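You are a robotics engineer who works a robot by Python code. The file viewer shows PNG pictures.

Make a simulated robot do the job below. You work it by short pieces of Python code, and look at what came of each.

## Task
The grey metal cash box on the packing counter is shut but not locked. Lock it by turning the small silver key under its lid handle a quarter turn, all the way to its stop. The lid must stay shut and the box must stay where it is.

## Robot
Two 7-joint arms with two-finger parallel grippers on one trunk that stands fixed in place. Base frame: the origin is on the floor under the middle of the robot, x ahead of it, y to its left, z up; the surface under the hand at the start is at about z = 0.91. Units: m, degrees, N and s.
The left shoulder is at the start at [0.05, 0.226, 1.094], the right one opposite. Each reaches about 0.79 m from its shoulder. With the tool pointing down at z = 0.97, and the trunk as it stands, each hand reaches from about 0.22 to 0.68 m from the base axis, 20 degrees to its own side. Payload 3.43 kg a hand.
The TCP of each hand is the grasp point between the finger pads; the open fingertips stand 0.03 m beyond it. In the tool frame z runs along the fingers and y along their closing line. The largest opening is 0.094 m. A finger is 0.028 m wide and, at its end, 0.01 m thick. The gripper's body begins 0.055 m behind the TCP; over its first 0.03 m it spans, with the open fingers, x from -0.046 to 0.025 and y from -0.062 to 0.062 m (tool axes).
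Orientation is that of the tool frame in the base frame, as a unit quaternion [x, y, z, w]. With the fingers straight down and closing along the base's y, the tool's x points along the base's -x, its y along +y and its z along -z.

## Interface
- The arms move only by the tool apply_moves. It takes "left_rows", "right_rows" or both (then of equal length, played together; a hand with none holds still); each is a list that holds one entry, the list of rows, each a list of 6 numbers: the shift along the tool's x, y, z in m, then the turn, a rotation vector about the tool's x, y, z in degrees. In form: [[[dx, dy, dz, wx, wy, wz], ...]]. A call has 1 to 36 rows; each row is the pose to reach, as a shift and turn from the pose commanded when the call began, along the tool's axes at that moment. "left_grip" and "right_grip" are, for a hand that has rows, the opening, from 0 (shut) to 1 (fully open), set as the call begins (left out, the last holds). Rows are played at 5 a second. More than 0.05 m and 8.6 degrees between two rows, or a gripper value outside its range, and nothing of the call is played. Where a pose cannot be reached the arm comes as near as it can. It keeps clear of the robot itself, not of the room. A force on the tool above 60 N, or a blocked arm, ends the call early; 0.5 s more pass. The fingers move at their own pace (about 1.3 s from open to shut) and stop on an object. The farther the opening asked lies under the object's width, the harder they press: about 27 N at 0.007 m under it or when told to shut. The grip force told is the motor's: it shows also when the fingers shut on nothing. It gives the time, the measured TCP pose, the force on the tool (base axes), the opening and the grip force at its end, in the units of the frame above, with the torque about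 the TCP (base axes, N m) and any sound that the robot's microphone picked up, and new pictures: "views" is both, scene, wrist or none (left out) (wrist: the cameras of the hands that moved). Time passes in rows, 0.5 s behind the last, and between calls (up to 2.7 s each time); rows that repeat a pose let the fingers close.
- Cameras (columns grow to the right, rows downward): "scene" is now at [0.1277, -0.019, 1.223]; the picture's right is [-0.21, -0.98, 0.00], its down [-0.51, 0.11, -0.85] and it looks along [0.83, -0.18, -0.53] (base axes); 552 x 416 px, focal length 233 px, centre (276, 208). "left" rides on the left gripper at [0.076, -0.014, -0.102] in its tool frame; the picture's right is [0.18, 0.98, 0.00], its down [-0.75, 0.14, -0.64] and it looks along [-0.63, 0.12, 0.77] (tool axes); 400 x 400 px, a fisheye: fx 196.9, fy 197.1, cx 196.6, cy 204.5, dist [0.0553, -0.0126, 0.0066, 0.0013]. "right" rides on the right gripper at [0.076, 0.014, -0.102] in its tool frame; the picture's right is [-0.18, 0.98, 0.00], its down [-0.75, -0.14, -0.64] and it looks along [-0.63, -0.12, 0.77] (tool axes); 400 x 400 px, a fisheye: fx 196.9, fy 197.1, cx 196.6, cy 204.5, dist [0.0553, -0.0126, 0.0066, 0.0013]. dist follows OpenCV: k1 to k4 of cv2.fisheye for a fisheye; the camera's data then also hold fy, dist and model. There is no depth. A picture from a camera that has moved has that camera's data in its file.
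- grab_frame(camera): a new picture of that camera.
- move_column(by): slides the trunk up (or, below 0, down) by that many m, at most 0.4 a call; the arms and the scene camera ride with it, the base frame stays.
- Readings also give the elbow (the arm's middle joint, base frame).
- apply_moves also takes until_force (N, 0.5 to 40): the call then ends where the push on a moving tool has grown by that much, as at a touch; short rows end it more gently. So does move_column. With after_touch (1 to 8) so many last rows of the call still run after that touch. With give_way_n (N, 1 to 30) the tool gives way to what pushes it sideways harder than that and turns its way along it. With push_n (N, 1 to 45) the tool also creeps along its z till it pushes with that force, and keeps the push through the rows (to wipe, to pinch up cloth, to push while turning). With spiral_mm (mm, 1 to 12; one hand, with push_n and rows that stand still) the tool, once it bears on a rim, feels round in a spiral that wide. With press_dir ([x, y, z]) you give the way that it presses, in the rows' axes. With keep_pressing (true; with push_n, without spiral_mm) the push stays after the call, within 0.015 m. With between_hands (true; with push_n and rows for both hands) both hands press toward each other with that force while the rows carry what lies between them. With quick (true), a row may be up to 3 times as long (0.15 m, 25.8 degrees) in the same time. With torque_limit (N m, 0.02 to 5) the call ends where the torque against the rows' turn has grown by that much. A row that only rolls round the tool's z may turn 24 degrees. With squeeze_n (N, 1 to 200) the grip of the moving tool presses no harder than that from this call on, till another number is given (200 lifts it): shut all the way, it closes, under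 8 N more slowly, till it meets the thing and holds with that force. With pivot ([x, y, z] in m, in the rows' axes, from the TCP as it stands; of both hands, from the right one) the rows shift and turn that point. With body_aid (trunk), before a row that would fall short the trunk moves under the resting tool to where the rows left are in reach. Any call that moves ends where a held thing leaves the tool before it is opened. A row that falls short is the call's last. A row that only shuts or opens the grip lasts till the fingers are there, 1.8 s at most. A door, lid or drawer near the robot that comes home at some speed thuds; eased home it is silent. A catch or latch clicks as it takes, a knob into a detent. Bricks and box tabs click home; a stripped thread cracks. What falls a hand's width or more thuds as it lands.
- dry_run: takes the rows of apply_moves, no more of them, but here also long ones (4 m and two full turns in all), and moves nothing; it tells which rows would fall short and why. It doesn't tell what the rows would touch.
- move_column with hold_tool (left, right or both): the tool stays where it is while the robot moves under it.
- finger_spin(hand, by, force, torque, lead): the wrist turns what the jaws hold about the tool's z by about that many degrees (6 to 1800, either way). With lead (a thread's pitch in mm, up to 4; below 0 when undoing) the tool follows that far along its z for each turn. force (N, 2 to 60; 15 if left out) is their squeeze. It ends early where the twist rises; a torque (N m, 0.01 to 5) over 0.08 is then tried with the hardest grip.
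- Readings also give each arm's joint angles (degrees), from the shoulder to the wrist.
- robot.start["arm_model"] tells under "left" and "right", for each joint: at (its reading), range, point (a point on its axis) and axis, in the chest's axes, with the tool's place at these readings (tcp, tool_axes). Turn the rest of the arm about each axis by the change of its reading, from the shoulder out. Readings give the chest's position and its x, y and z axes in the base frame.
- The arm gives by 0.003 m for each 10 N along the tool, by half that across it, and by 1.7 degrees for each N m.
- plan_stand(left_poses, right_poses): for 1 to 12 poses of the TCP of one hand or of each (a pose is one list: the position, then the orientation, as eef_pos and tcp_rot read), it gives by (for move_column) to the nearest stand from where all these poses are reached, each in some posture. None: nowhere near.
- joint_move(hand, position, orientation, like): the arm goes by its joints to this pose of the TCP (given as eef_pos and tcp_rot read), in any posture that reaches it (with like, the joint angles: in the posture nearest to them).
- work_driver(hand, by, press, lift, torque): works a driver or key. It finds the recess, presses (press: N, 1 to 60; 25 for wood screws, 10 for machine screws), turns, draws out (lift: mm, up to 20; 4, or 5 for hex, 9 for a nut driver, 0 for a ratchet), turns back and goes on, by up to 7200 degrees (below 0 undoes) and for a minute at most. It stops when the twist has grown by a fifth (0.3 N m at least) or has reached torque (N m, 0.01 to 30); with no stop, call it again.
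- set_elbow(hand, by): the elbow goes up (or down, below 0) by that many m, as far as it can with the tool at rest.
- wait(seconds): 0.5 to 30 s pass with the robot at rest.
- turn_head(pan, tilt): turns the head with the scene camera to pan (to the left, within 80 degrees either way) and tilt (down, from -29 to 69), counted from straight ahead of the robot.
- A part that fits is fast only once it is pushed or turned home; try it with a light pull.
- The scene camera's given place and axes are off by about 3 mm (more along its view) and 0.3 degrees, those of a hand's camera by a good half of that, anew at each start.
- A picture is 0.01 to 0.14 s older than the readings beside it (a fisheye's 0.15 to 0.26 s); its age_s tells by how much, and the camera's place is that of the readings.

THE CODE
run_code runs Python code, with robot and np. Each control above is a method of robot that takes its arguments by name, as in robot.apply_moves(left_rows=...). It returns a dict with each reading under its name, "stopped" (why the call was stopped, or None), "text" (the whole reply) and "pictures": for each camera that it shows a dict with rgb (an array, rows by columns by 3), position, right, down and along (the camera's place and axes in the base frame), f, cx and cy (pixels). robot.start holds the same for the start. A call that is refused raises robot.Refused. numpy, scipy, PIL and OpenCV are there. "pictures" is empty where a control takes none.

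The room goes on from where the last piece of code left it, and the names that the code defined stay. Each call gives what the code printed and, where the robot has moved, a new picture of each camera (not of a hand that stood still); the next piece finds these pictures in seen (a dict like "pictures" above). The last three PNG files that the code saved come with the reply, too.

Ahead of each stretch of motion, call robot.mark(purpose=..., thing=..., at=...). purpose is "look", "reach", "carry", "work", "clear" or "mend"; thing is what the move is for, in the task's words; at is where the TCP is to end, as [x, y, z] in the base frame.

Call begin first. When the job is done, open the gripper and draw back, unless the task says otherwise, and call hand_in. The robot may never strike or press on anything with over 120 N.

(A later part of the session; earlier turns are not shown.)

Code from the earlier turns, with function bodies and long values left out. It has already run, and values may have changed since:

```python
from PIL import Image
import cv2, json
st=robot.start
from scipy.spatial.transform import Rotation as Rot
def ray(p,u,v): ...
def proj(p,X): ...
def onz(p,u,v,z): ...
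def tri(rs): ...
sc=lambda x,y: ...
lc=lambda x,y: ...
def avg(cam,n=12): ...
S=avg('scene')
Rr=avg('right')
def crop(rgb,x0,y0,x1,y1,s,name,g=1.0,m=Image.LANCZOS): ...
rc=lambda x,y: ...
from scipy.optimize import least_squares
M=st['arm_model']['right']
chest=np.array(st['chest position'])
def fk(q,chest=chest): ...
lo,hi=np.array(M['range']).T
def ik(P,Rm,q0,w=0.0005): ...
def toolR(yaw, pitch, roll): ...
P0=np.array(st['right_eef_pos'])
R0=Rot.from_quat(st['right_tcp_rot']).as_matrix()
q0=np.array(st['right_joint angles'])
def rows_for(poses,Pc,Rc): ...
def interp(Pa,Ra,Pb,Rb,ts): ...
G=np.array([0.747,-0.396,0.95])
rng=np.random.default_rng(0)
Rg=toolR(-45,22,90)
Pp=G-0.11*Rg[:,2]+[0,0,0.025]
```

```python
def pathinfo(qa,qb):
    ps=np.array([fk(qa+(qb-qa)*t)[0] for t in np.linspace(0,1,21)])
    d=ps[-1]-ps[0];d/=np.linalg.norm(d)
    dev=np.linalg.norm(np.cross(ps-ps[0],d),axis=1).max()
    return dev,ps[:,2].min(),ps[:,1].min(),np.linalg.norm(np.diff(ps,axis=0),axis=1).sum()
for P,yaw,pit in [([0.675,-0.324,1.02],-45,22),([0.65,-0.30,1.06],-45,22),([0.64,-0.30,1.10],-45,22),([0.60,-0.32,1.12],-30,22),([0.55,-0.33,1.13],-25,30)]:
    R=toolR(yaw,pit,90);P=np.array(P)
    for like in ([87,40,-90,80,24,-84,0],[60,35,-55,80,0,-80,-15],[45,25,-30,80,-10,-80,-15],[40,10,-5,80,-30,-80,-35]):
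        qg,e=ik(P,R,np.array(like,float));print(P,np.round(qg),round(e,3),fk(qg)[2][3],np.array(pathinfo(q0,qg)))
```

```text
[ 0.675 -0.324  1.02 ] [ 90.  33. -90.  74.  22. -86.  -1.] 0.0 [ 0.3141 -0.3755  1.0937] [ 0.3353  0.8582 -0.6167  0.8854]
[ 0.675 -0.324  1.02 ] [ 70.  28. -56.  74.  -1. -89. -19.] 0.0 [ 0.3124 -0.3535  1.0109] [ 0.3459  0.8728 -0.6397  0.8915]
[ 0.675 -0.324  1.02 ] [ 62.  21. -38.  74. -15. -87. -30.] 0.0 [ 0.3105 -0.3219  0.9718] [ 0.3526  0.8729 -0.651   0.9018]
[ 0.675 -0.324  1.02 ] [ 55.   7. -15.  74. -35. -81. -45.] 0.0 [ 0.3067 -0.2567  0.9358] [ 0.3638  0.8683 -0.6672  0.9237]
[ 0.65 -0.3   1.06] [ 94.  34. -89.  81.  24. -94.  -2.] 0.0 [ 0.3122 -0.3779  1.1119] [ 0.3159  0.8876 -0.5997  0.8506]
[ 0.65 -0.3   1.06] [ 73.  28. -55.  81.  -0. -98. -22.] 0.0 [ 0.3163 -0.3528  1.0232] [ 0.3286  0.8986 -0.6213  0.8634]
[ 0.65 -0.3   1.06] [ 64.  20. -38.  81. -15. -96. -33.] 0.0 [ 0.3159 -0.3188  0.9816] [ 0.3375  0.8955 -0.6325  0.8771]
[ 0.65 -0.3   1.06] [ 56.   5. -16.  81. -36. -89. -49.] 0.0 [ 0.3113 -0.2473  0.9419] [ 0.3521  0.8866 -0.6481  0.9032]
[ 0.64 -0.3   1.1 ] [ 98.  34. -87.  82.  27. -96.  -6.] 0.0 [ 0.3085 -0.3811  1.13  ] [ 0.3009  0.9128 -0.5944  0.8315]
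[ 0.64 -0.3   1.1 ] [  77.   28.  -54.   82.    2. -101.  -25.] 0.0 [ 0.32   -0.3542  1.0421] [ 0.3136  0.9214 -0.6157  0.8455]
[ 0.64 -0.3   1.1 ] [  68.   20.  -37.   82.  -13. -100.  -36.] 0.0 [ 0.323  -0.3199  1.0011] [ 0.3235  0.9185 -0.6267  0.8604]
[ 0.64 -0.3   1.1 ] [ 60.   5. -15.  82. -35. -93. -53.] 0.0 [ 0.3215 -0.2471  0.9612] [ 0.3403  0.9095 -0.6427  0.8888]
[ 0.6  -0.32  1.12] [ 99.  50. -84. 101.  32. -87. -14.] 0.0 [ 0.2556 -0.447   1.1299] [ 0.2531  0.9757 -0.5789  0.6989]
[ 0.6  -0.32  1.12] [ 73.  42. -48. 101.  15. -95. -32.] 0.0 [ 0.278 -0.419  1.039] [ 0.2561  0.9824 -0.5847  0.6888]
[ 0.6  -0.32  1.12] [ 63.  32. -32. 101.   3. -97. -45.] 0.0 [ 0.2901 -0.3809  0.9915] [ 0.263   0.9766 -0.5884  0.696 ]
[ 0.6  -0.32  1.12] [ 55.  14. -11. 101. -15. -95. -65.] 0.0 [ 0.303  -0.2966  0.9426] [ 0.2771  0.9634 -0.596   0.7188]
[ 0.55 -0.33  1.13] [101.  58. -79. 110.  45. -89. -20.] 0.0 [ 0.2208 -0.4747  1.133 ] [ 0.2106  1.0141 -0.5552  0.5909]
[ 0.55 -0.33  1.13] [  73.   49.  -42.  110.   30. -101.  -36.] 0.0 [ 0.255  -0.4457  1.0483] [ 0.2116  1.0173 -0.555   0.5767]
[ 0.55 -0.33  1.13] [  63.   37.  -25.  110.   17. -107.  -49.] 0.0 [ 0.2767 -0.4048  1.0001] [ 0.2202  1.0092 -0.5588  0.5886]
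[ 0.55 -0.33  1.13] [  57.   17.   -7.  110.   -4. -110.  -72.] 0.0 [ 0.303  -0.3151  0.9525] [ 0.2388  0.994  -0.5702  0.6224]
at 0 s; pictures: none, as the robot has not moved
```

```python
def bez(ps,t):
    ps=[np.array(p,float) for p in ps]
    while len(ps)>1: ps=[a+(b-a)*t for a,b in zip(ps[:-1],ps[1:])]
    return ps[0]
Rg=toolR(-45,22,90);Pg=G-0.022*Rg[:,2];Pp=G-0.10*Rg[:,2]+[0,0,0.01]
rv=Rot.from_matrix(R0.T@Rg).as_rotvec()
for c,k in [([0.54,-0.35,1.09],1.0),([0.54,-0.35,1.09],1.6),([0.45,-0.36,1.02],1.0),([0.45,-0.36,1.02],1.5),([0.45,-0.28,1.03],1.0),([0.45,-0.2,1.03],1.0),([0.5,-0.45,1.03],1.0),([0.5,-0.5,1.03],1.4)]:
    path=[(bez([P0,c,Pp],t),R0@Rot.from_rotvec(rv*min(1,k*t)).as_matrix()) for t in np.linspace(0,1,21)[1:]]+interp(Pp,Rg,Pg,Rg,[.5,1])
    q=q0;o=[]
    for i,(P,R) in enumerate(path):
        q,e=ik(P,R,q)
        if i in(6,12,21):print('  ',i,np.round(q),round(e,3),fk(q)[2][3])
    print(c,k,robot.dry_run(right_rows=rows_for(path,P0,R0))['text'])
```

```text
6 [-31. 142.  34.  88. 109. -83.  14.] 0.0 [ 0.1882 -0.4046  1.2981]
   12 [-48. 147.  43.  85.  81. -78.  17.] 0.0 [ 0.2542 -0.3807  1.2575]
   21 [-66. 147.  35.  70.  44. -37.  22.] 0.458 [ 0.2936 -0.3827  1.1854]
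[0.54, -0.35, 1.09] 1.0 right hand would fall short: row 18, 19, 20, 21, 22 (row 18: joint 1, 2 at its end (1 is at the shoulder); short by 0.016 m and 3.0 degrees; another posture of the arm reaches the last pose; with body_aid the robot looks for a place from which the rows are in reach)
   6 [-27. 143.  32.  99.  95. -79.  17.] 0.0 [ 0.1774 -0.402   1.3072]
   12 [-47. 147.  35. 101.  52. -77.  26.] 0.0 [ 0.2492 -0.3826  1.262 ]
   21 [-66. 147.  35.  70.  44. -37.  22.] 0.458 [ 0.2936 -0.3827  1.1854]
[0.54, -0.35, 1.09] 1.6 right hand would fall short: row 18, 19, 20, 21, 22 (row 18: joint 1, 2 at its end (1 is at the shoulder); short by 0.01 m and 0.0 degrees; another posture of the arm reaches the last pose; with body_aid the robot looks for a place from which the rows are in reach)
   6 [-26. 135.  32. 101. 104. -82.  20.] 0.0 [ 0.1604 -0.4336  1.2876]
   12 [-41. 147.  32.  98.  81. -71.  27.] 0.0 [ 0.2324 -0.3843  1.2789]
   21 [-66. 147.  35.  70.  44. -37.  22.] 0.458 [ 0.2936 -0.3827  1.1854]
[0.45, -0.36, 1.02] 1.0 right hand would fall short: row 19, 20, 21, 22 (row 19: joint 1, 2 at its end (1 is at the shoulder); short by 0.023 m and 4.0 degrees; another posture of the arm reaches the last pose; with body_aid the robot looks for a place from which the rows are in reach)
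   6 [-24. 136.  30. 110.  92. -80.  23.] 0.0 [ 0.1554 -0.4293  1.2949]
   12 [-43. 147.  28. 111.  52. -77.  36.] 0.0 [ 0.2379 -0.3843  1.2731]
   21 [-66. 147.  35.  70.  44. -37.  22.] 0.458 [ 0.2936 -0.3827  1.1854]
[0.45, -0.36, 1.02] 1.5 right hand would fall short: row 19, 20, 21, 22 (row 19: joint 1, 2 at its end (1 is at the shoulder); short by 0.021 m and 0.0 degrees; another posture of the arm reaches the last pose; with body_aid the robot looks for a place from which the rows are in reach)
   6 [-27. 140.  34. 102. 108. -82.  24.] 0.0 [ 0.1711 -0.4138  1.3009]
   12 [-46. 147.  42.  98.  80. -79.  29.] 0.0 [ 0.2475 -0.3815  1.2649]
   21 [-66. 147.  35.  70.  44. -37.  22.] 0.458 [ 0.2936 -0.3827  1.1854]
[0.45, -0.28, 1.03] 1.0 right hand would fall short: row 18, 19, 20, 21, 22 (row 18: joint 1, 2 at its end (1 is at the shoulder); short by 0.014 m and 2.0 degrees; another posture of the arm reaches the last pose; with body_aid the robot looks for a place from which the rows are in reach)
   6 [-28. 145.  36. 102. 111. -81.  29.] 0.0 [ 0.1829 -0.3919  1.3119]
   12 [-54. 147.  54.  97.  76. -88.  30.] 0.0 [ 0.2686 -0.3786  1.2398]
   21 [-66. 147.  35.  70.  44. -37.  22.] 0.458 [ 0.2936 -0.3827  1.1854]
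[0.45, -0.2, 1.03] 1.0 right hand would fall short: row 17, 18, 19, 20, 21, 22 (row 17: joint 1, 2 at its end (1 is at the shoulder); short by 0.02 m and 3.0 degrees; another posture of the arm reaches the last pose; with body_aid the robot looks for a place from which the rows are in reach)
   6 [-28. 134.  31.  93. 103. -81.  12.] 0.0 [ 0.1662 -0.439   1.2781]
   12 [-42. 146.  28.  91.  82. -67.  20.] 0.0 [ 0.2325 -0.3905  1.2731]
   21 [-66. 147.  35.  70.  44. -37.  22.] 0.458 [ 0.2936 -0.3827  1.1854]
[0.5, -0.45, 1.03] 1.0 right hand would fall short: row 19, 20, 21, 22 (row 19: joint 1, 2 at its end (1 is at the shoulder); short by 0.02 m and 4.0 degrees; another posture of the arm reaches the last pose; with body_aid the robot looks for a place from which the rows are in reach)
   6 [-25. 131.  27.  99.  92. -78.  11.] 0.0 [ 0.1523 -0.4488  1.2748]
   12 [-41. 142.  23. 102.  55. -66.  27.] 0.0 [ 0.223  -0.4064  1.2674]
   21 [-66. 147.  35.  70.  44. -37.  22.] 0.458 [ 0.2936 -0.3827  1.1854]
[0.5, -0.5, 1.03] 1.4 right hand would fall short: row 19, 20, 21, 22 (row 19: joint 1, 2 at its end (1 is at the shoulder); short by 0.015 m and 0.0 degrees; another posture of the arm reaches the last pose; with body_aid the robot looks for a place from which the rows are in reach)
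at 0 s; pictures: scene
```

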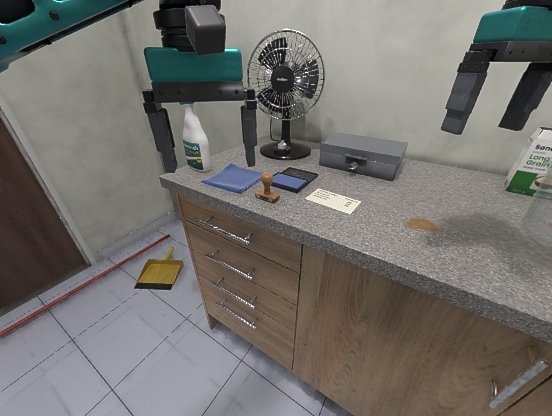

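```python
def ik_e(P,Rm,q0,ez):
    def f(q):
        p,R,pts=fk(q)
        return np.r_[(p-P)*10,Rot.from_matrix(R@Rm.T).as_rotvec(),(pts[3][2]-ez)*3]
    s=least_squares(f,np.clip(q0,lo+1e-3,hi-1e-3),bounds=(lo,hi))
    return s.x,np.linalg.norm(s.fun)
for Pm,k in [([0.48,-0.36,1.14],0.45),([0.52,-0.35,1.12],0.6),([0.55,-0.35,1.11],0.8),([0.48,-0.36,1.15],0.8),([0.48,-0.38,1.17],1.0)]:
    Pm=np.array(Pm);Rm=R0@Rot.from_rotvec(rv*k).as_matrix()
    q=q0
    for P,R in interp(P0,R0,Pm,Rm,np.linspace(0,1,9)[1:]): q,e=ik(P,R,q)
    print(Pm,k,np.round(q),fk(q)[2][3])
    for ez in np.arange(fk(q)[2][3][2]-0.002,1.02,-0.01):
        q,e=ik_e(Pm,Rm,q,ez)
        if int(round(ez*100))%5==0:
            qq=q
            for P,R in interp(Pm,Rm,Pp,Rg,np.linspace(0,1,9)[1:])+interp(Pp,Rg,Pg,Rg,[.25,.5,.75,1]): qq,e2=ik(P,R,qq)
            print('   ',np.round(q),round(e,3),fk(q)[2][3],np.array(pathinfo(q0,q)),'->',np.round(qq),round(e2,3),fk(qq)[2][3][2].round(3))
```

```text
[ 0.48 -0.36  1.14] 0.45 [-24. 141.  34.  94. 104. -85.  14.] [ 0.1643 -0.4072  1.3104]
    [-27. 139.  39.  94. 101. -88.  14.] 0.0 [ 0.1696 -0.4174  1.2984] [ 0.0063  1.14   -0.3857  0.0884] -> [-66. 147.  35.  70.  44. -37.  22.] 0.458 1.185
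    [ -41.  131.   61.   94.   89. -101.   15.] 0.0 [ 0.1933 -0.4457  1.2484] [ 0.0079  1.14   -0.3857  0.0891] -> [-66. 147.  35.  70.  44. -37.  22.] 0.458 1.185
    [ -58.  127.   86.   94.   78. -113.   14.] 0.0 [ 0.2194 -0.4562  1.1984] [ 0.0084  1.1397 -0.3857  0.0896] -> [-66. 147.  35.  70.  44. -37.  22.] 0.458 1.185
    [ -66.  126.   97.   96.   73. -115.   13.] 0.097 [ 0.2235 -0.4625  1.1748] [ 0.013   1.1372 -0.3857  0.0946] -> [-66. 147.  35.  70.  44. -37.  22.] 0.458 1.185
    [ -66.  125.   97.   97.   73. -115.   13.] 0.236 [ 0.2223 -0.4635  1.1743] [ 0.0133  1.1367 -0.3857  0.0937] -> [-66. 147.  35.  70.  44. -37.  22.] 0.458 1.185
    [ -66.  125.   97.   97.   73. -115.   13.] 0.382 [ 0.2207 -0.4649  1.1736] [ 0.0138  1.1361 -0.3857  0.0931] -> [-66. 147.  35.  70.  44. -37.  22.] 0.458 1.185
[ 0.52 -0.35  1.12] 0.6 [-30. 147.  33.  95.  94. -78.  16.] [ 0.1919 -0.3843  1.3118]
    [-32. 144.  38.  95.  91. -82.  16.] 0.0 [ 0.1964 -0.3958  1.2998] [ 0.0132  1.12   -0.3859  0.1362] -> [-66. 147.  35.  70.  44. -37.  22.] 0.458 1.185
    [-44. 135.  58.  95.  79. -95.  15.] 0.0 [ 0.2158 -0.428   1.2498] [ 0.015   1.12   -0.3863  0.1372] -> [-66. 147.  35.  70.  44. -37.  22.] 0.458 1.185
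    [ -60.  131.   80.   95.   69. -106.   11.] 0.0 [ 0.2362 -0.442   1.1998] [ 0.0116  1.12   -0.3857  0.1355] -> [-66. 147.  35.  70.  44. -37.  22.] 0.458 1.185
    [ -66.  130.   88.   96.   64. -109.   10.] 0.092 [ 0.242  -0.4457  1.1798] [ 0.0102  1.1196 -0.3857  0.1345] -> [-66. 147.  35.  70.  44. -37.  22.] 0.458 1.185
    [ -66.  129.   89.   97.   64. -108.   10.] 0.239 [ 0.2383 -0.4494  1.1783] [ 0.0113  1.119  -0.3857  0.1343] -> [-66. 147.  35.  70.  44. -37.  22.] 0.458 1.185
    [ -66.  128.   89.   98.   64. -107.   10.] 0.387 [ 0.2344 -0.4533  1.1766] [ 0.0125  1.118  -0.3857  0.1343] -> [-66. 147.  35.  70.  44. -37.  22.] 0.458 1.185
[ 0.55 -0.35  1.11] 0.8 [-35. 147.  35.  98.  76. -76.  18.] [ 0.2115 -0.3828  1.2987]
    [-35. 146.  35.  98.  75. -77.  18.] 0.0 [ 0.2121 -0.3848  1.2967] [ 0.026   1.11   -0.3946  0.174 ] -> [-66. 147.  35.  70.  44. -37.  22.] 0.458 1.185
    [-47. 137.  54.  98.  65. -89.  14.] 0.0 [ 0.2273 -0.4204  1.2467] [ 0.0282  1.11   -0.3954  0.1758] -> [-66. 147.  35.  70.  44. -37.  22.] 0.458 1.185
    [-61. 133.  74.  98.  55. -99.   8.] 0.0 [ 0.2426 -0.4377  1.1967] [ 0.025   1.11   -0.3906  0.1733] -> [-66. 147.  35.  70.  44. -37.  22.] 0.458 1.185
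    [ -66.  131.   81.   99.   51. -101.    6.] 0.097 [ 0.2455 -0.4429  1.1786] [ 0.0232  1.1091 -0.3884  0.1716] -> [-66. 147.  35.  70.  44. -37.  22.] 0.458 1.185
    [ -66.  130.   81.  100.   51. -100.    6.] 0.245 [ 0.2417 -0.447   1.177 ] [ 0.024   1.108  -0.3883  0.1715] -> [-66. 147.  35.  70.  44. -37.  22.] 0.458 1.185
    [-66. 129.  81. 102.  50. -99.   6.] 0.392 [ 0.2377 -0.4511  1.1752] [ 0.0249  1.1067 -0.3883  0.1716] -> [-66. 147.  35.  70.  44. -37.  22.] 0.458 1.185
[ 0.48 -0.36  1.15] 0.8 [-19. 142.  30. 111.  80. -80.  17.] [ 0.1449 -0.4059  1.3208]
    [-24. 137.  38. 111.  76. -86.  15.] 0.0 [ 0.155  -0.4255  1.2988] [ 0.0222  1.1458 -0.3922  0.0986] -> [-66. 147.  35.  70.  44. -37.  22.] 0.458 1.185
    [-37. 128.  57. 111.  68. -98.  11.] 0.0 [ 0.1786 -0.4545  1.2488] [ 0.0268  1.1381 -0.3913  0.1041] -> [-66. 147.  35.  70.  44. -37.  22.] 0.458 1.185
    [ -55.  124.   79.  111.   59. -109.    6.] 0.0 [ 0.2029 -0.4674  1.1988] [ 0.028   1.1314 -0.3857  0.1066] -> [-66. 147.  35.  70.  44. -37.  22.] 0.458 1.185
    [ -66.  123.   93.  112.   53. -114.    2.] 0.064 [ 0.2151 -0.4702  1.1696] [ 0.0284  1.128  -0.3857  0.1096] -> [-66. 147.  35.  70.  44. -37.  22.] 0.458 1.185
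    [ -66.  122.   93.  113.   53. -112.    2.] 0.211 [ 0.2104 -0.4739  1.1676] [ 0.0297  1.1259 -0.3857  0.1114] -> [-66. 147.  35.  70.  44. -37.  22.] 0.458 1.185
    [ -66.  121.   93.  114.   53. -111.    2.] 0.357 [ 0.2054 -0.4778  1.1654] [ 0.0311  1.1237 -0.3857  0.1134] -> [-66. 147.  35.  70.  44. -37.  22.] 0.458 1.185
[ 0.48 -0.38  1.17] 1.0 [-15. 138.  26. 118.  63. -78.  14.] [ 0.1245 -0.4234  1.3139]
    [-17. 135.  29. 118.  62. -81.  12.] 0.0 [ 0.1292 -0.4343  1.3019] [ 0.0363  1.1494 -0.4142  0.1141] -> [-66. 147.  35.  70.  44. -37.  22.] 0.458 1.185
    [-29. 125.  46. 118.  55. -92.   5.] 0.0 [ 0.1501 -0.4666  1.2519] [ 0.0414  1.1405 -0.4131  0.1221] -> [-66. 147.  35.  70.  44. -37.  22.] 0.458 1.185
    [ -47.  119.   69.  118.   47. -101.   -2.] 0.0 [ 0.1725 -0.4831  1.2019] [ 0.0434  1.131  -0.4029  0.1259] -> [-66. 147.  35.  70.  44. -37.  22.] 0.458 1.185
    [ -66.  117.   92.  118.   40. -108.   -9.] 0.021 [ 0.1918 -0.4875  1.1588] [ 0.0462  1.1235 -0.3879  0.1344] -> [-66. 147.  35.  70.  44. -37.  22.] 0.458 1.185
    [ -66.  116.   92.  120.   40. -106.   -9.] 0.167 [ 0.1858 -0.4913  1.1561] [ 0.0482  1.121  -0.3879  0.1377] -> [-66. 147.  35.  70.  44. -37.  22.] 0.458 1.185
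    [ -66.  114.   92.  121.   39. -104.  -10.] 0.313 [ 0.1792 -0.4953  1.1532] [ 0.0503  1.1183 -0.388   0.1412] -> [-66. 147.  35.  70.  44. -37.  22.] 0.458 1.185
at 0 s; pictures: none, as the robot has not moved
```

```python
from scipy.optimize import minimize
def full(qb):
    F=[fk(q0+(qb-q0)*t) for t in np.linspace(0,1,13)]
    ps=np.array([f[0] for f in F]+[Pp]);Rs=[f[1] for f in F]+[Rg]
    Ls=np.linalg.norm(np.diff(ps,axis=0),axis=1).sum()
    A=sum(Rot.from_matrix(a.T@b).magnitude() for a,b in zip(Rs[:-1],Rs[1:]))
    return ps,Ls,A,F
for q2max in (75,62):
  def cost(qb):
    ps,Ls,A,F=full(qb)
    return Ls+0.12*A+5*max(0,1.07-ps[:-1,2].min())+5*max(0,-0.49-ps[:,1].min())+3*max(0,1.06-F[-1][2][3][2])
  b=list(zip(lo+10,hi-10));b[1]=(0,q2max)
  s=minimize(cost,np.array([80,60,-45,120,50,-95,-20.]),bounds=b,method='Powell',options=dict(maxfev=2500))
  qb=s.x;ps,Ls,A,F=full(qb);print(np.round(qb),Ls,np.degrees(A));
  for f in F[::2]:print(f[0],f[1][:,2],f[1][:,0],f[2][3])
  qq=qb
  for P,R in interp(F[-1][0],F[-1][1],Pp,Rg,np.linspace(0,1,13)[1:])+interp(Pp,Rg,Pg,Rg,[.25,.5,.75,1]):
    qq,e2=ik(P,R,qq);print('    ',np.round(qq),round(e2,3),fk(qq)[2][3])
```

```text
[  52.   75.   -5.  120.   72. -105.   -8.] 0.5479218192348454 99.36593058027104
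[ 0.4018 -0.3857  1.1687] [ 0.0018  0.0001 -1.    ] [-1.      0.0015 -0.0018] [ 0.1251 -0.4536  1.2823]
[ 0.373  -0.4384  1.1634] [ 0.0932 -0.0478 -0.9945] [-0.9956 -0.0158 -0.0925] [ 0.083  -0.4838  1.2538]
[ 0.3541 -0.4718  1.1471] [ 0.1798 -0.081  -0.9804] [-0.9822 -0.0705 -0.1743] [ 0.0557 -0.5069  1.2131]
[ 0.3501 -0.4851  1.1276] [ 0.2744 -0.1047 -0.9559] [-0.953  -0.1627 -0.2558] [ 0.0466 -0.5225  1.1666]
[ 0.3611 -0.4791  1.1143] [ 0.3863 -0.1226 -0.9142] [-0.8953 -0.2882 -0.3397] [ 0.0564 -0.5299  1.1211]
[ 0.3826 -0.4552  1.1151] [ 0.5191 -0.1348 -0.844 ] [-0.7957 -0.4369 -0.4196] [ 0.0835 -0.529   1.0837]
[ 0.4064 -0.4157  1.1348] [ 0.6678 -0.1362 -0.7318] [-0.6464 -0.5937 -0.4793] [ 0.1238 -0.5197  1.06  ]
     [  56.   70.  -12.  119.   64. -106.   -9.] 0.0 [ 0.1473 -0.5114  1.0508]
     [  58.   66.  -18.  118.   57. -106.  -10.] 0.0 [ 0.1675 -0.5023  1.0434]
     [  60.   63.  -24.  117.   49. -106.  -11.] 0.0 [ 0.1856 -0.4925  1.037 ]
     [  62.   59.  -29.  115.   42. -105.  -12.] 0.0 [ 0.2022 -0.4819  1.0315]
     [  63.   55.  -34.  112.   36. -104.  -13.] 0.0 [ 0.2177 -0.4706  1.0266]
     [  64.   52.  -39.  108.   30. -102.  -14.] 0.0 [ 0.2324 -0.4585  1.0224]
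     [  65.   49.  -43.  104.   24. -100.  -15.] 0.0 [ 0.2464 -0.4454  1.0189]
     [ 66.  45. -47.  99.  18. -98. -16.] 0.0 [ 0.2599 -0.4313  1.0161]
     [ 67.  41. -51.  93.  13. -95. -16.] 0.0 [ 0.2731 -0.4159  1.0139]
     [ 68.  38. -54.  87.   9. -93. -16.] 0.0 [ 0.2859 -0.3989  1.0125]
     [ 69.  33. -57.  80.   5. -90. -16.] 0.0 [ 0.2985 -0.3798  1.012 ]
     [ 71.  29. -60.  71.   1. -86. -15.] 0.0 [ 0.3108 -0.358   1.0127]
     [ 71.  28. -61.  66.   0. -82. -15.] 0.0 [ 0.3124 -0.3547  1.0126]
     [ 71.  27. -61.  61.   0. -77. -15.] 0.0 [ 0.3149 -0.3497  1.0132]
     [ 72.  26. -61.  54.  -0. -72. -15.] 0.0 [ 0.3185 -0.3426  1.0147]
     [ 72.  24. -61.  47.  -0. -67. -15.] 0.0 [ 0.3234 -0.3326  1.0175]
[  82.   62.  -40.  116.   79. -105.    8.] 0.6682633131892642 118.6826740005143
[ 0.4018 -0.3857  1.1687] [ 0.0018  0.0001 -1.    ] [-1.      0.0015 -0.0018] [ 0.1251 -0.4536  1.2823]
[ 0.3617 -0.4558  1.1571] [ 0.0923  0.005  -0.9957] [-0.9916  0.091  -0.0914] [ 0.0696 -0.4906  1.2447]
[ 0.3414 -0.4883  1.1226] [ 0.1627  0.041  -0.9858] [-0.9824  0.1001 -0.158 ] [ 0.0427 -0.5161  1.1885]
[ 0.3505 -0.4825  1.0866] [ 0.2308  0.0821 -0.9695] [-0.973   0.0224 -0.2297] [ 0.0496 -0.529   1.1301]
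[ 0.3823 -0.4433  1.0702] [ 0.3119  0.1034 -0.9445] [-0.9365 -0.1341 -0.324 ] [ 0.0868 -0.5286  1.0862]
[ 0.4197 -0.379   1.084 ] [ 0.4228  0.0926 -0.9015] [-0.835  -0.3467 -0.4273] [ 0.1433 -0.515   1.0699]
[ 0.444  -0.2997  1.1251] [ 0.5728  0.055  -0.8178] [-0.6482 -0.5803 -0.4931] [ 0.203  -0.489   1.0872]
     [  82.   60.  -43.  114.   73. -105.    6.] 0.0 [ 0.2125 -0.483   1.085 ]
     [  82.   58.  -47.  113.   67. -104.    4.] 0.0 [ 0.2218 -0.4768  1.0828]
     [  82.   56.  -50.  111.   60. -103.    2.] 0.0 [ 0.2309 -0.4701  1.0805]
     [  82.   54.  -54.  109.   54. -102.   -0.] 0.0 [ 0.2398 -0.463   1.0782]
     [  82.   52.  -57.  106.   48. -101.   -2.] 0.0 [ 0.2488 -0.4553  1.0758]
     [ 82.  50. -61. 103.  43. -99.  -3.] 0.0 [ 0.2577 -0.4469  1.0733]
     [ 82.  47. -64.  99.  37. -97.  -4.] 0.0 [ 0.2667 -0.4377  1.0707]
     [ 81.  45. -67.  95.  32. -95.  -5.] 0.0 [ 0.2758 -0.4275  1.068 ]
     [ 81.  42. -70.  90.  27. -93.  -6.] 0.0 [ 0.285  -0.4162  1.0651]
     [ 81.  39. -73.  85.  22. -91.  -6.] 0.0 [ 0.2944 -0.4033  1.0621]
     [ 81.  36. -76.  78.  17. -88.  -6.] 0.0 [ 0.3039 -0.3886  1.0588]
     [ 81.  32. -79.  71.  13. -85.  -6.] 0.0 [ 0.3135 -0.3714  1.0552]
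     [ 80.  31. -79.  66.  13. -81.  -6.] 0.0 [ 0.3153 -0.3673  1.0525]
     [ 80.  30. -79.  61.  12. -76.  -6.] 0.0 [ 0.3179 -0.3613  1.05  ]
     [ 80.  28. -80.  54.  12. -72.  -7.] 0.0 [ 0.3215 -0.3531  1.0477]
     [ 79.  26. -80.  47.  12. -66.  -7.] 0.0 [ 0.3262 -0.3416  1.0457]
at 0 s; pictures: none, as the robot has not moved
```

```python
qb=np.array([60,72,-15,119,66,-102,-9.])
ps,Ls,A,F=full(qb);print(ps.min(0),ps[-2],Ls)
Pm,Rm=F[-1][0],F[-1][1]
assert ps[:-1,2].min()>1.08 and ps[:,1].min()>-0.51
def show(r):
    global cur
    cur=r
    print(r['stopped'],'|',' ; '.join(l for l in r['text'].split('\n') if not l.startswith('left') and not l.startswith('chest axes') and not l.startswith('head')))
def pose(r): return np.array(r['right_eef_pos']),Rot.from_quat(r['right_tcp_rot']).as_matrix()
robot.mark(purpose='reach',thing='small silver key of the cash box',at=[float(v) for v in Pp])
r=robot.joint_move(hand='right',position=[float(v) for v in Pm],orientation=[float(v) for v in Rot.from_matrix(Rm).as_quat()],like=[float(v) for v in qb]);show(r)
Pc,Rc=pose(r)
ts=np.linspace(0,1,17)[1:];ts=ts*ts*(3-2*ts)
path=interp(Pc,Rc,Pp,Rg,ts)
d=robot.dry_run(right_rows=rows_for(path+interp(Pp,Rg,Pg,Rg,[.5,1]),Pc,Rc));print(d['text'])
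```

```text
[ 0.3522 -0.4984  0.9975] [ 0.4334 -0.404   1.1436] 0.5787845742033279
None | time: 1.7 ; right_eef_pos: [0.4329, -0.4041, 1.1438] ; right_tcp_rot: [-0.283, 0.87, -0.205, 0.349] ; right_ft_force: [0.3, 0.0, 0.7] ; right_torque: [-0.05, 0.0, 0.01] ; right_width: 0.0943 ; right_finger_force: 0.1 ; right_joint angles: [13.6, 110.2, 11.4, 119.0, 86.3, -67.2, -0.7] ; right_elbow: [0.0416, -0.5077, 1.2056] ; trunk travel left (down, up): [-0.121, 0.145] ; chest position: [-0.0015, -0.0011, 1.0941]
right hand would fall short: row 13, 14, 15, 16, 17, 18 (row 13: joint 1, 2 at its end (1 is at the shoulder); short by 0.006 m and 1.0 degrees; another posture of the arm reaches the last pose; with body_aid the robot looks for a place from which the rows are in reach)
at 2 s; pictures: scene, right
```

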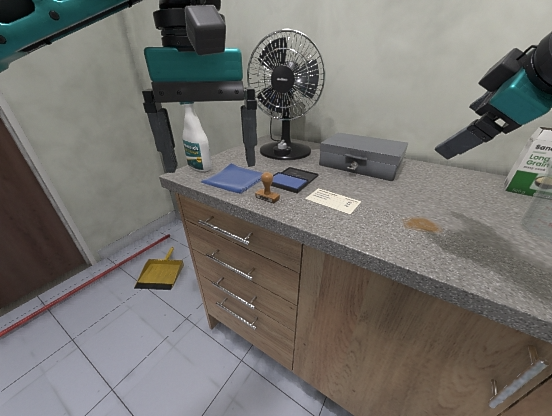

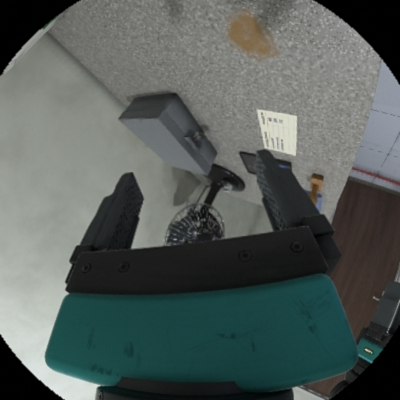

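```python
print(ps[:,2])
q1=np.array(cur['right_joint angles']);q=q1
Pf,Rf,_=fk(q1)
for ez in np.arange(1.2,1.02,-0.01):
    q,e=ik_e(Pf,Rf,q,ez);print(np.round(q),round(e,3),fk(q)[2][3])
R1=avg('right');S1=avg('scene')
crop(R1['rgb'],110,85,230,185,8,'a.png',1.5)
crop(S1['rgb'],425,20,552,170,6,'b.png',1.4)
```

```text
[1.1687 1.1677 1.1623 1.1534 1.1423 1.1304 1.1193 1.1107 1.106  1.1063
 1.1124 1.1249 1.1436 0.9975]
[ 13. 109.  13. 119.  86. -68.  -1.] 0.0 [ 0.0442 -0.5122  1.2   ]
[ 11. 107.  16. 119.  84. -71.  -1.] 0.0 [ 0.0493 -0.5157  1.19  ]
[  9. 105.  20. 119.  83. -73.  -1.] 0.0 [ 0.0546 -0.5188  1.18  ]
[  5. 103.  25. 119.  82. -75.  -2.] 0.0 [ 0.0603 -0.5214  1.17  ]
[ -1. 101.  32. 119.  81. -78.  -2.] 0.0 [ 0.0663 -0.5235  1.16  ]
[ -9.  99.  41. 119.  80. -80.  -2.] 0.0 [ 0.0725 -0.5251  1.15  ]
[-22.  97.  56. 119.  78. -83.  -3.] 0.0 [ 0.0791 -0.5262  1.14  ]
[-41.  96.  76. 119.  77. -85.  -3.] 0.0 [ 0.086  -0.5267  1.13  ]
[-64.  96. 101. 119.  76. -87.  -4.] 0.0 [ 0.0932 -0.5268  1.12  ]
[-66.  96. 102. 119.  75. -87.  -4.] 0.026 [ 0.0922 -0.527   1.1185]
[-66.  95. 102. 119.  75. -86.  -4.] 0.055 [ 0.0905 -0.5273  1.1177]
[-66.  95. 102. 120.  75. -86.  -4.] 0.084 [ 0.0888 -0.5276  1.1169]
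[-66.  95. 102. 120.  75. -85.  -4.] 0.113 [ 0.0871 -0.5279  1.1161]
[-66.  94. 102. 120.  75. -85.  -5.] 0.142 [ 0.0853 -0.5282  1.1153]
[-66.  94. 102. 120.  75. -84.  -5.] 0.17 [ 0.0836 -0.5285  1.1145]
[-66.  94. 102. 121.  75. -84.  -5.] 0.199 [ 0.0819 -0.5287  1.1137]
[-66.  93. 102. 121.  75. -83.  -5.] 0.228 [ 0.0801 -0.5289  1.1129]
[-66.  93. 102. 121.  75. -83.  -5.] 0.257 [ 0.0784 -0.5292  1.112 ]
right 3.477427900116709
scene 0.7461059795314434
at 2 s; pictures: a.png, b.png
```

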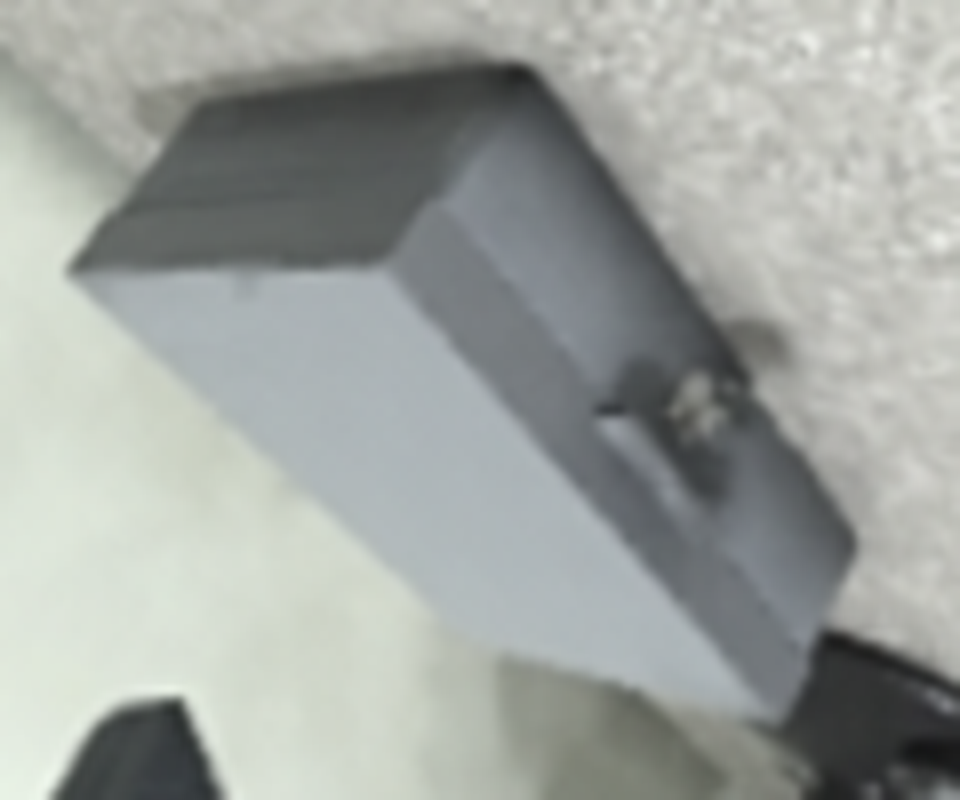

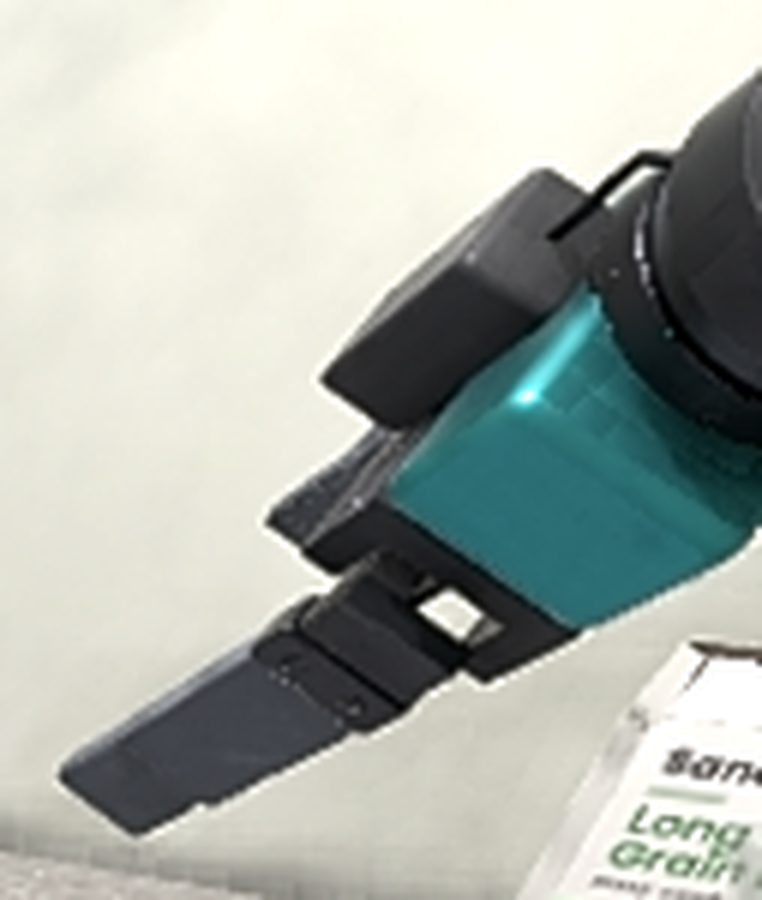

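```python
for P,yaw,pit in [([0.68,-0.33,1.01],-45,22),([0.66,-0.31,1.04],-45,22),([0.66,-0.34,1.04],-30,20),([0.64,-0.36,1.04],-20,15),([0.60,-0.36,1.03],-20,15),([0.56,-0.36,1.04],-20,20),([0.54,-0.36,1.06],-25,20)]:
    R=toolR(yaw,pit,90);P=np.array(P)
    qf,ef=ik(P,R,np.array([-55,140,40,90,50,-70,20.]));print(P,yaw,pit,'flipped',np.round(qf),round(ef,3))
    for like in ([87,40,-90,80,24,-84,0],[60,35,-55,80,0,-80,-15],[40,25,-30,80,-10,-80,-15]):
        qg,e=ik(P,R,np.array(like,float));print('   ',np.round(qg),round(e,3),fk(qg)[2][3],np.array(pathinfo(q1,qg)))
```

```text
[ 0.68 -0.33  1.01] -45 22 flipped [-66. 147.  49.  80.  43. -64.  17.] 0.186
    [ 89.  33. -91.  72.  22. -84.  -1.] 0.0 [ 0.3145 -0.3748  1.0892] [ 0.1775  0.9247 -0.5142  0.5299]
    [ 69.  28. -56.  72.  -2. -87. -19.] 0.0 [ 0.3115 -0.3536  1.008 ] [ 0.1852  0.9571 -0.5412  0.531 ]
    [ 61.  20. -37.  72. -16. -85. -30.] 0.0 [ 0.3091 -0.321   0.9681] [ 0.1891  0.9709 -0.5532  0.5373]
[ 0.66 -0.31  1.04] -45 22 flipped [-66. 147.  56.  84.  43. -75.  14.] 0.117
    [ 92.  34. -90.  78.  23. -90.  -2.] 0.0 [ 0.3126 -0.378   1.1027] [ 0.1727  0.9493 -0.5031  0.5062]
    [ 71.  28. -55.  78.  -1. -94. -20.] 0.0 [ 0.3136 -0.3543  1.0158] [ 0.1794  0.9774 -0.5281  0.5091]
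    [ 62.  20. -37.  78. -16. -92. -32.] 0.0 [ 0.3121 -0.3192  0.9732] [ 0.1827  0.9898 -0.5382  0.5138]
[ 0.66 -0.34  1.04] -30 20 flipped [-57. 145.  41.  88.  40. -59.  18.] 0.0
    [ 91.  46. -90.  88.  22. -73.  -8.] 0.0 [ 0.2732 -0.4321  1.0986] [ 0.1443  0.9834 -0.4996  0.4378]
    [ 67.  40. -53.  88.   7. -78. -27.] 0.0 [ 0.2764 -0.41    1.0099] [ 0.1453  1.007  -0.5127  0.4319]
    [ 56.  31. -33.  88.  -3. -79. -40.] 0.0 [ 0.2795 -0.3738  0.9612] [ 0.1443  1.0162 -0.5166  0.4287]
[ 0.64 -0.36  1.04] -20 15 flipped [-55. 134.  39.  97.  22. -53.  20.] 0.0
    [ 89.  57. -90.  97.  16. -61.  -8.] 0.0 [ 0.2298 -0.4713  1.0924] [ 0.1257  1.0092 -0.4978  0.3816]
    [ 62.  52. -52.  97.  10. -65. -27.] 0.0 [ 0.2315 -0.4549  1.0099] [ 0.1195  1.0262 -0.4994  0.3662]
    [ 49.  42. -31.  97.   5. -67. -41.] 0.0 [ 0.2365 -0.4215  0.955 ] [ 0.1131  1.0317 -0.4957  0.3547]
[ 0.6  -0.36  1.03] -20 15 flipped [-52. 128.  37. 107.  19. -58.  21.] 0.0
    [ 88.  63. -90. 107.  14. -65.  -5.] 0.0 [ 0.2037 -0.4886  1.089 ] [ 0.1148  1.0106 -0.4885  0.3402]
    [ 57.  58. -51. 107.  10. -68. -23.] 0.0 [ 0.203  -0.4753  1.0105] [ 0.1056  1.0226 -0.485   0.3205]
    [ 43.  47. -29. 107.   5. -70. -38.] 0.0 [ 0.2068 -0.4416  0.9478] [ 0.0958  1.0259 -0.4775  0.3042]
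[ 0.56 -0.36  1.04] -20 20 flipped [-44. 122.  36. 116.  27. -60.  13.] 0.0
    [ 90.  68. -88. 116.  23. -70. -10.] 0.0 [ 0.1788 -0.5019  1.0957] [ 0.0985  1.0249 -0.4733  0.2872]
    [ 58.  63. -49. 116.  19. -75. -24.] 0.0 [ 0.1834 -0.4905  1.0243] [ 0.0888  1.0338 -0.4676  0.2668]
    [ 41.  50. -24. 116.  13. -79. -40.] 0.0 [ 0.1931 -0.4546  0.9534] [ 0.0791  1.0363 -0.4597  0.2502]
[ 0.54 -0.36  1.06] -25 20 flipped [-40. 123.  36. 119.  32. -67.  13.] 0.0
    [ 92.  68. -87. 119.  25. -79.  -9.] 0.0 [ 0.1799 -0.5012  1.1011] [ 0.0973  1.0355 -0.4693  0.2702]
    [ 59.  62. -47. 119.  18. -85. -24.] 0.0 [ 0.1892 -0.488   1.0263] [ 0.0883  1.0465 -0.4649  0.2489]
    [ 43.  48. -23. 119.  10. -89. -40.] 0.0 [ 0.2028 -0.4489  0.9545] [ 0.0799  1.0502 -0.4585  0.2332]
at 2 s; pictures: none, as the robot has not moved
```

```python
import time
Pts=np.array(M['point']);Ax=np.array(M['axis']);Ax/=np.linalg.norm(Ax,axis=1)[:,None];At=np.radians(M['at']);TA=np.array(M['tool_axes']).T;TC=np.array(M['tcp'])
Ks=[np.array([[0,-a[2],a[1]],[a[2],0,-a[0]],[-a[1],a[0],0]]) for a in Ax];K2=[k@k for k in Ks];I3=np.eye(3)
def fkj(q):
    R=I3;t=np.zeros(3);ps=[];az=[]
    for i in range(7):
        ps.append(R@Pts[i]+t);az.append(R@Ax[i]);th=q[i]-At[i]
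        Ri=I3+np.sin(th)*Ks[i]+(1-np.cos(th))*K2[i]
        t=R@(Pts[i]-Ri@Pts[i])+t;R=R@Ri
    p=R@TC+t;ps=np.array(ps);az=np.array(az)
    return p+chest,R@TA,np.vstack([np.cross(az,p-ps).T,az.T]),ps+chest
def track(q,path):
    q=np.radians(q);out=[]
    for P,Rm in path:
        for it in range(4):
            p,R,J,_=fkj(q);E=Rm@R.T
            e=np.r_[P-p,0.5*np.array([E[2,1]-E[1,2],E[0,2]-E[2,0],E[1,0]-E[0,1]])]
            q=np.clip(q+J.T@np.linalg.solve(J@J.T+1e-4*np.eye(6),e),np.radians(lo),np.radians(hi))
        out.append(np.r_[np.degrees(q),np.linalg.norm(e),_[3]])
    return np.array(out)
Pc,Rc=pose(cur)
rvg=Rot.from_matrix(Rc.T@Rg).as_rotvec()
def mk(c1,c2,w1,w2,n=24):
    return [(bez([Pc,c1,c2,Pp],t),Rc@Rot.from_rotvec(bez([0*rvg,w1,w2,rvg],t)).as_matrix()) for t in np.linspace(0,1,n+1)[1:]]
def ev(x):
    path=mk(x[:3],x[3:6],x[6:9],x[9:]);o=track(q1,path)
    ps=np.array([Pc]+[p for p,_ in path]);Ls=np.linalg.norm(np.diff(ps,axis=0),axis=1).sum()
    Rs=[Rc]+[r for _,r in path];A=sum(np.arccos(np.clip((np.trace(a.T@b)-1)/2,-1,1)) for a,b in zip(Rs[:-1],Rs[1:]))
    return o,ps,Ls,A
res=[];t0=time.time()
while time.time()-t0<40:
    x=np.r_[rng.uniform([.3,-.6,.95],[.55,-.3,1.2]),rng.uniform([.3,-.6,.98],[.65,-.3,1.2]),rvg*rng.uniform(0,1.2)+rng.normal(0,.3,3),rvg*rng.uniform(.5,1.2)+rng.normal(0,.3,3)]
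    o,ps,Ls,A=ev(x);res.append((Ls+0.1*A,x,o,ps))
ok=[r for r in res if r[2][-1,1]<80 and r[2][:,7].max()<2e-3]
print(len(res),len(ok));ok.sort(key=lambda r:r[0])
for c,x,o,ps in ok[:8]:print(round(c,3),x,np.round(o[-1],2),ps.min(0),o[:,10].min())
```

```text
3877 668
0.429 [ 0.35   -0.4269  1.1827  0.5995 -0.3415  1.0273  0.2286 -0.3503 -0.3029
  0.4485  0.0122 -0.1494] [ 67.01  26.72 -53.15  71.17  -4.48 -85.83 -19.19   0.     0.31  -0.35
   1.  ] [ 0.4164 -0.4079  0.9975] 0.9831151108221227
0.432 [ 0.3732 -0.4565  1.0874  0.479  -0.3723  1.189   0.226  -0.1635 -0.3554
  0.4074  0.0197 -0.2547] [ 67.63  27.12 -54.42  71.17  -3.56 -85.88 -18.48   0.     0.31  -0.35
   1.  ] [ 0.4165 -0.4207  0.9975] 0.9993690649878777
0.432 [ 0.4335 -0.4887  1.0673  0.4897 -0.3751  1.0734  0.1412 -0.3517 -0.3325
  0.3851  0.0722 -0.362 ] [ 67.    26.71 -53.13  71.17  -4.5  -85.83 -19.21   0.     0.31  -0.35
   1.  ] [ 0.4329 -0.4346  0.9975] 0.9879969187282653
0.434 [ 0.522  -0.3927  1.057   0.4081 -0.4773  1.1274  0.3594 -0.7283 -0.3104
  0.5111  0.3455  0.1183] [ 67.56  27.07 -54.26  71.17  -3.68 -85.87 -18.57   0.     0.31  -0.35
   1.  ] [ 0.4329 -0.4181  0.9975] 0.993498909212279
0.434 [ 0.4505 -0.4494  1.0642  0.4224 -0.4019  1.0809  0.3498 -0.1504 -0.218
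  0.6575 -0.2041 -0.4808] [ 64.12  24.54 -47.03  71.17  -9.   -85.42 -22.69   0.     0.31  -0.34
   0.98] [ 0.4329 -0.4217  0.9975] 0.9642044013523661
0.439 [ 0.5468 -0.4033  1.0197  0.4915 -0.3599  1.0346  0.3046 -0.8169  0.0855
  0.1464  0.0921 -0.4421] [ 67.43  26.99 -54.    71.17  -3.87 -85.86 -18.72   0.     0.31  -0.35
   1.  ] [ 0.4329 -0.4041  0.9975] 0.9851952356652144
0.44 [ 0.4525 -0.3785  1.0864  0.4811 -0.5358  1.0907 -0.1818 -0.3652  0.1354
  0.2894 -0.045  -0.2908] [ 66.43  26.32 -51.96  71.17  -5.35 -85.77 -19.86   0.     0.31  -0.35
   0.99] [ 0.4329 -0.4377  0.9975] 0.9891529115081044
0.441 [ 0.4561 -0.4654  0.9738  0.4523 -0.4254  1.1001  0.2527 -0.0886 -0.3583
  0.3539  0.0037 -0.4306] [ 64.82  25.12 -48.56  71.17  -7.86 -85.55 -21.8    0.     0.31  -0.34
   0.99] [ 0.4329 -0.4333  0.9975] 0.9763582329962083
at 2 s; pictures: none, as the robot has not moved
```

```python
def cst(x):
    o,ps,Ls,A=ev(x)
    if o[-1,1]>80 or o[:,7].max()>2e-3: return 9
    dq=np.abs(np.diff(np.vstack([q1,o[:,:7]]),axis=0))
    return Ls+0.1*A+2*max(0,1.035-o[:,10].min())+0.004*dq.max()+2*np.linalg.norm(np.diff(ps,2,axis=0),axis=1).sum()*0.3
cand=sorted([(cst(r[1]),r[1]) for r in ok[:300]],key=lambda a:a[0])
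bc,bx=cand[0];t0=time.time();print(bc)
sg=np.r_[[.02]*6,[.1]*6]
while time.time()-t0<30:
    x=bx+sg*rng.normal(size=12)*rng.choice([.2,.5,1]);c=cst(x)
    if c<bc:bc,bx=c,x
o,ps,Ls,A=ev(bx);print(bc,bx,Ls,np.degrees(A));print(np.c_[np.round(o[:,:7]),o[:,10],ps[1:]][::2])
path=mk(bx[:3],bx[3:6],bx[6:9],bx[9:],20)
print(robot.dry_run(right_rows=rows_for(path+interp(Pp,Rg,Pg,Rg,[.5,1]),Pc,Rc))['text'])
```

```text
0.5717118940133633
0.4781558227141009 [ 0.4311 -0.3981  1.1347  0.581  -0.3441  1.0725 -0.2249 -0.737   0.1709
  0.2321  0.5984 -0.1062] 0.2992657808023531 70.43422151706585
[[  19.      104.        9.      120.       85.      -67.       -3.
     1.1748    0.4334   -0.4031    1.1424]
 [  30.       94.        2.      120.       81.      -69.       -6.
     1.1219    0.4389   -0.3998    1.138 ]
 [  36.       86.       -3.      120.       77.      -72.       -7.
     1.0934    0.4497   -0.3949    1.1316]
 [  46.       78.      -11.      119.       70.      -79.       -7.
     1.0606    0.465    -0.3888    1.1233]
 [  53.       70.      -18.      117.       61.      -86.       -7.
     1.0449    0.4843   -0.3818    1.1133]
 [  60.       63.      -26.      115.       52.      -92.       -7.
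     1.0369    0.5067   -0.3741    1.1017]
 [  65.       57.      -34.      110.       43.      -97.       -8.
     1.0339    0.5315   -0.3661    1.0887]
 [  69.       50.      -42.      104.       34.     -100.      -10.
     1.0337    0.5582   -0.3582    1.0743]
 [  71.       44.      -49.       97.       25.     -101.      -11.
     1.0344    0.5859   -0.3505    1.0588]
 [  73.       39.      -55.       89.       18.     -100.      -13.
     1.0344    0.6141   -0.3434    1.0423]
 [  74.       34.      -60.       81.       12.      -96.      -13.
     1.0324    0.6419   -0.3373    1.0249]
 [  74.       31.      -64.       74.        7.      -90.      -13.
     1.0277    0.6686   -0.3323    1.0068]]
every row is in reach
at 2 s; pictures: scene
```

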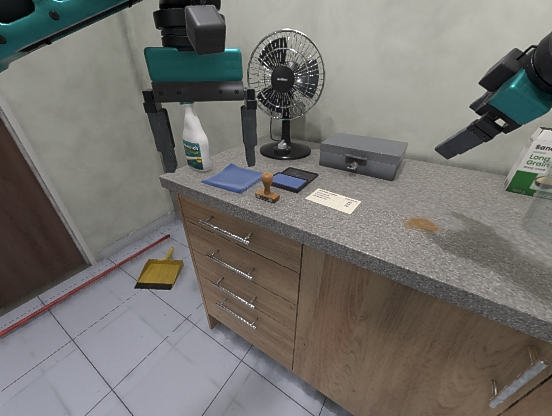

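```python
robot.mark(purpose='reach',thing='small silver key of the cash box',at=[float(v) for v in Pp])
r=robot.apply_moves(right_rows=rows_for(path,Pc,Rc),right_grip=0.33);show(r)
R2=avg('right');S2=avg('scene')
u,v=proj(R2,G);print(u,v)
crop(R2['rgb'],int(u)-70,int(v)-50,int(u)+40,int(v)+60,8,'a.png',1.5)
```

```text
None | time: 6.1 ; right_eef_pos: [0.6819, -0.3303, 0.9984] ; right_tcp_rot: [-0.32, 0.766, -0.517, 0.211] ; right_ft_force: [0.2, 0.3, 0.2] ; right_torque: [0.01, -0.03, -0.01] ; right_width: 0.031 ; right_finger_force: 0.2 ; right_joint angles: [72.8, 30.0, -64.5, 71.5, 3.6, -86.1, -13.4] ; right_elbow: [0.3106, -0.3632, 1.0216] ; right joints allow a turn about the tool's z of: [230.0, -190.0] ; trunk travel left (down, up): [-0.121, 0.145] ; chest position: [-0.0002, -0.0, 1.0942]
right 5.209320538421728
scene 0.7460011495177749
205.01457889470527 136.21260118702216
at 6 s; pictures: scene, right, a.png
```

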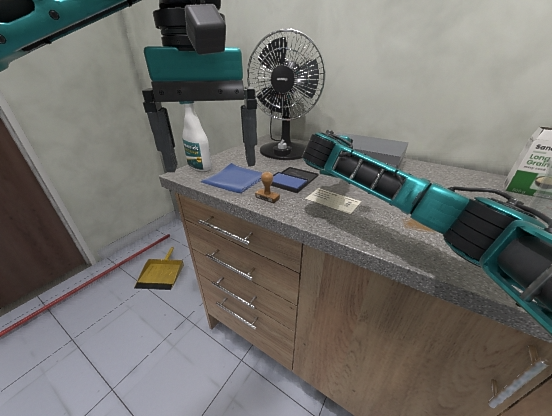

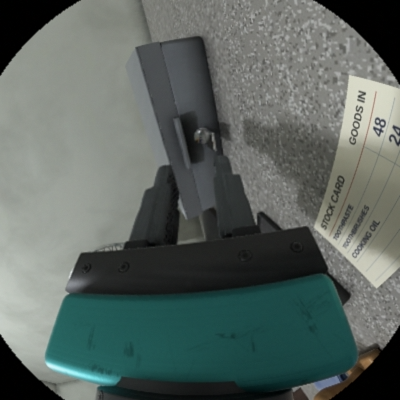

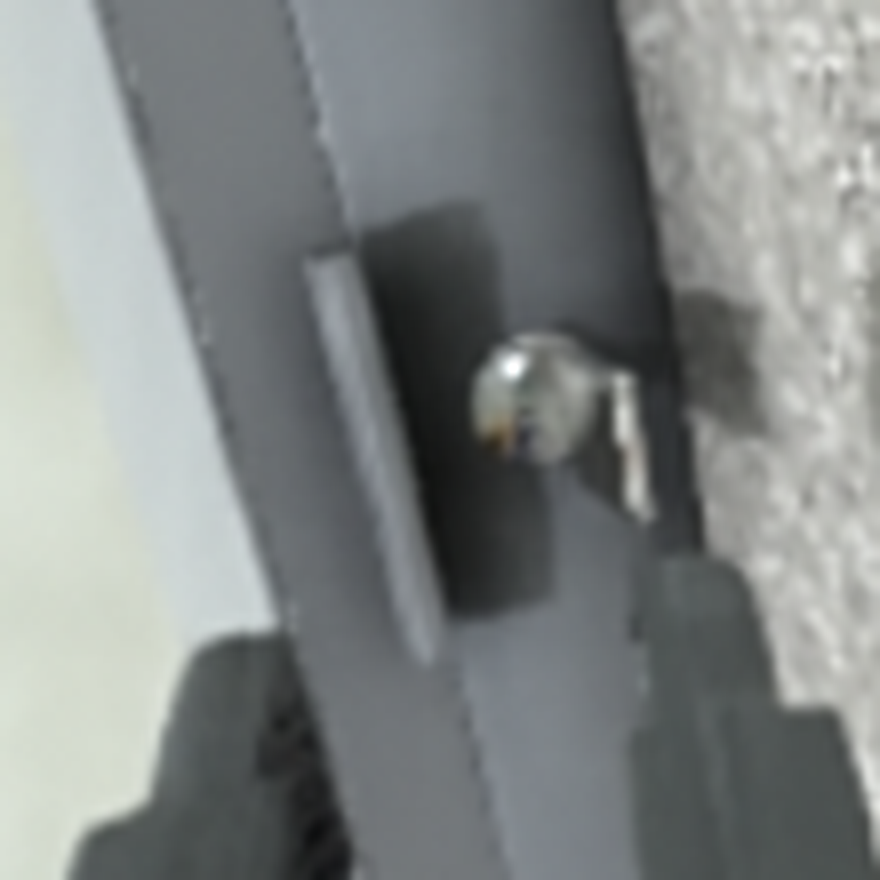

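```python
R2=avg('right',30);L2=avg('left')
def virt(p,target,f,W=900,H=700,up=np.array([0,0,1.]),g=1.5,name=None):
    a=np.array(target)-p['position'];a/=np.linalg.norm(a)
    rt=np.cross(a,up);rt/=np.linalg.norm(rt);dn=np.cross(a,rt)
    uu,vv=np.meshgrid(np.arange(W)+.5,np.arange(H)+.5)
    D=(uu[...,None]-W/2)/f*rt+(vv[...,None]-H/2)/f*dn+a
    x,y,z=D@p['right'],D@p['down'],D@p['along']
    if p.get('model')=='fisheye':
        r=np.hypot(x,y);th=np.arctan2(r,z);k=p['dist'];td=th*(1+k[0]*th**2+k[1]*th**4+k[2]*th**6+k[3]*th**8)
        mu,mv=p['cx']+p['f']*td*x/r,p['cy']+p['fy']*td*y/r
    else: mu,mv=p['cx']+p['f']*x/z,p['cy']+p['f']*y/z
    im=cv2.remap(np.asarray(p['rgb'],np.float32),(mu-.5).astype(np.float32),(mv-.5).astype(np.float32),cv2.INTER_CUBIC)
    im=np.clip(im*g,0,255).astype(np.uint8)
    if name: Image.fromarray(im).save(name)
    return dict(rgb=im,position=p['position'],right=rt,down=dn,along=a,f=f,cx=W/2,cy=H/2)
V2=virt(R2,G+[.01,-.01,0.005],2000,name='a.png',g=1.8)
V2w=virt(R2,G+[.0,-.02,0],620,W=1100,name='b.png')
VL=virt(L2,Pp,1200,name='c.png')
print(R2['position'])
```

```text
right 4.1517507864213465
left 3.0220733120514147
[ 0.5571 -0.3135  1.0231]
at 6 s; pictures: a.png, b.png, c.png
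```

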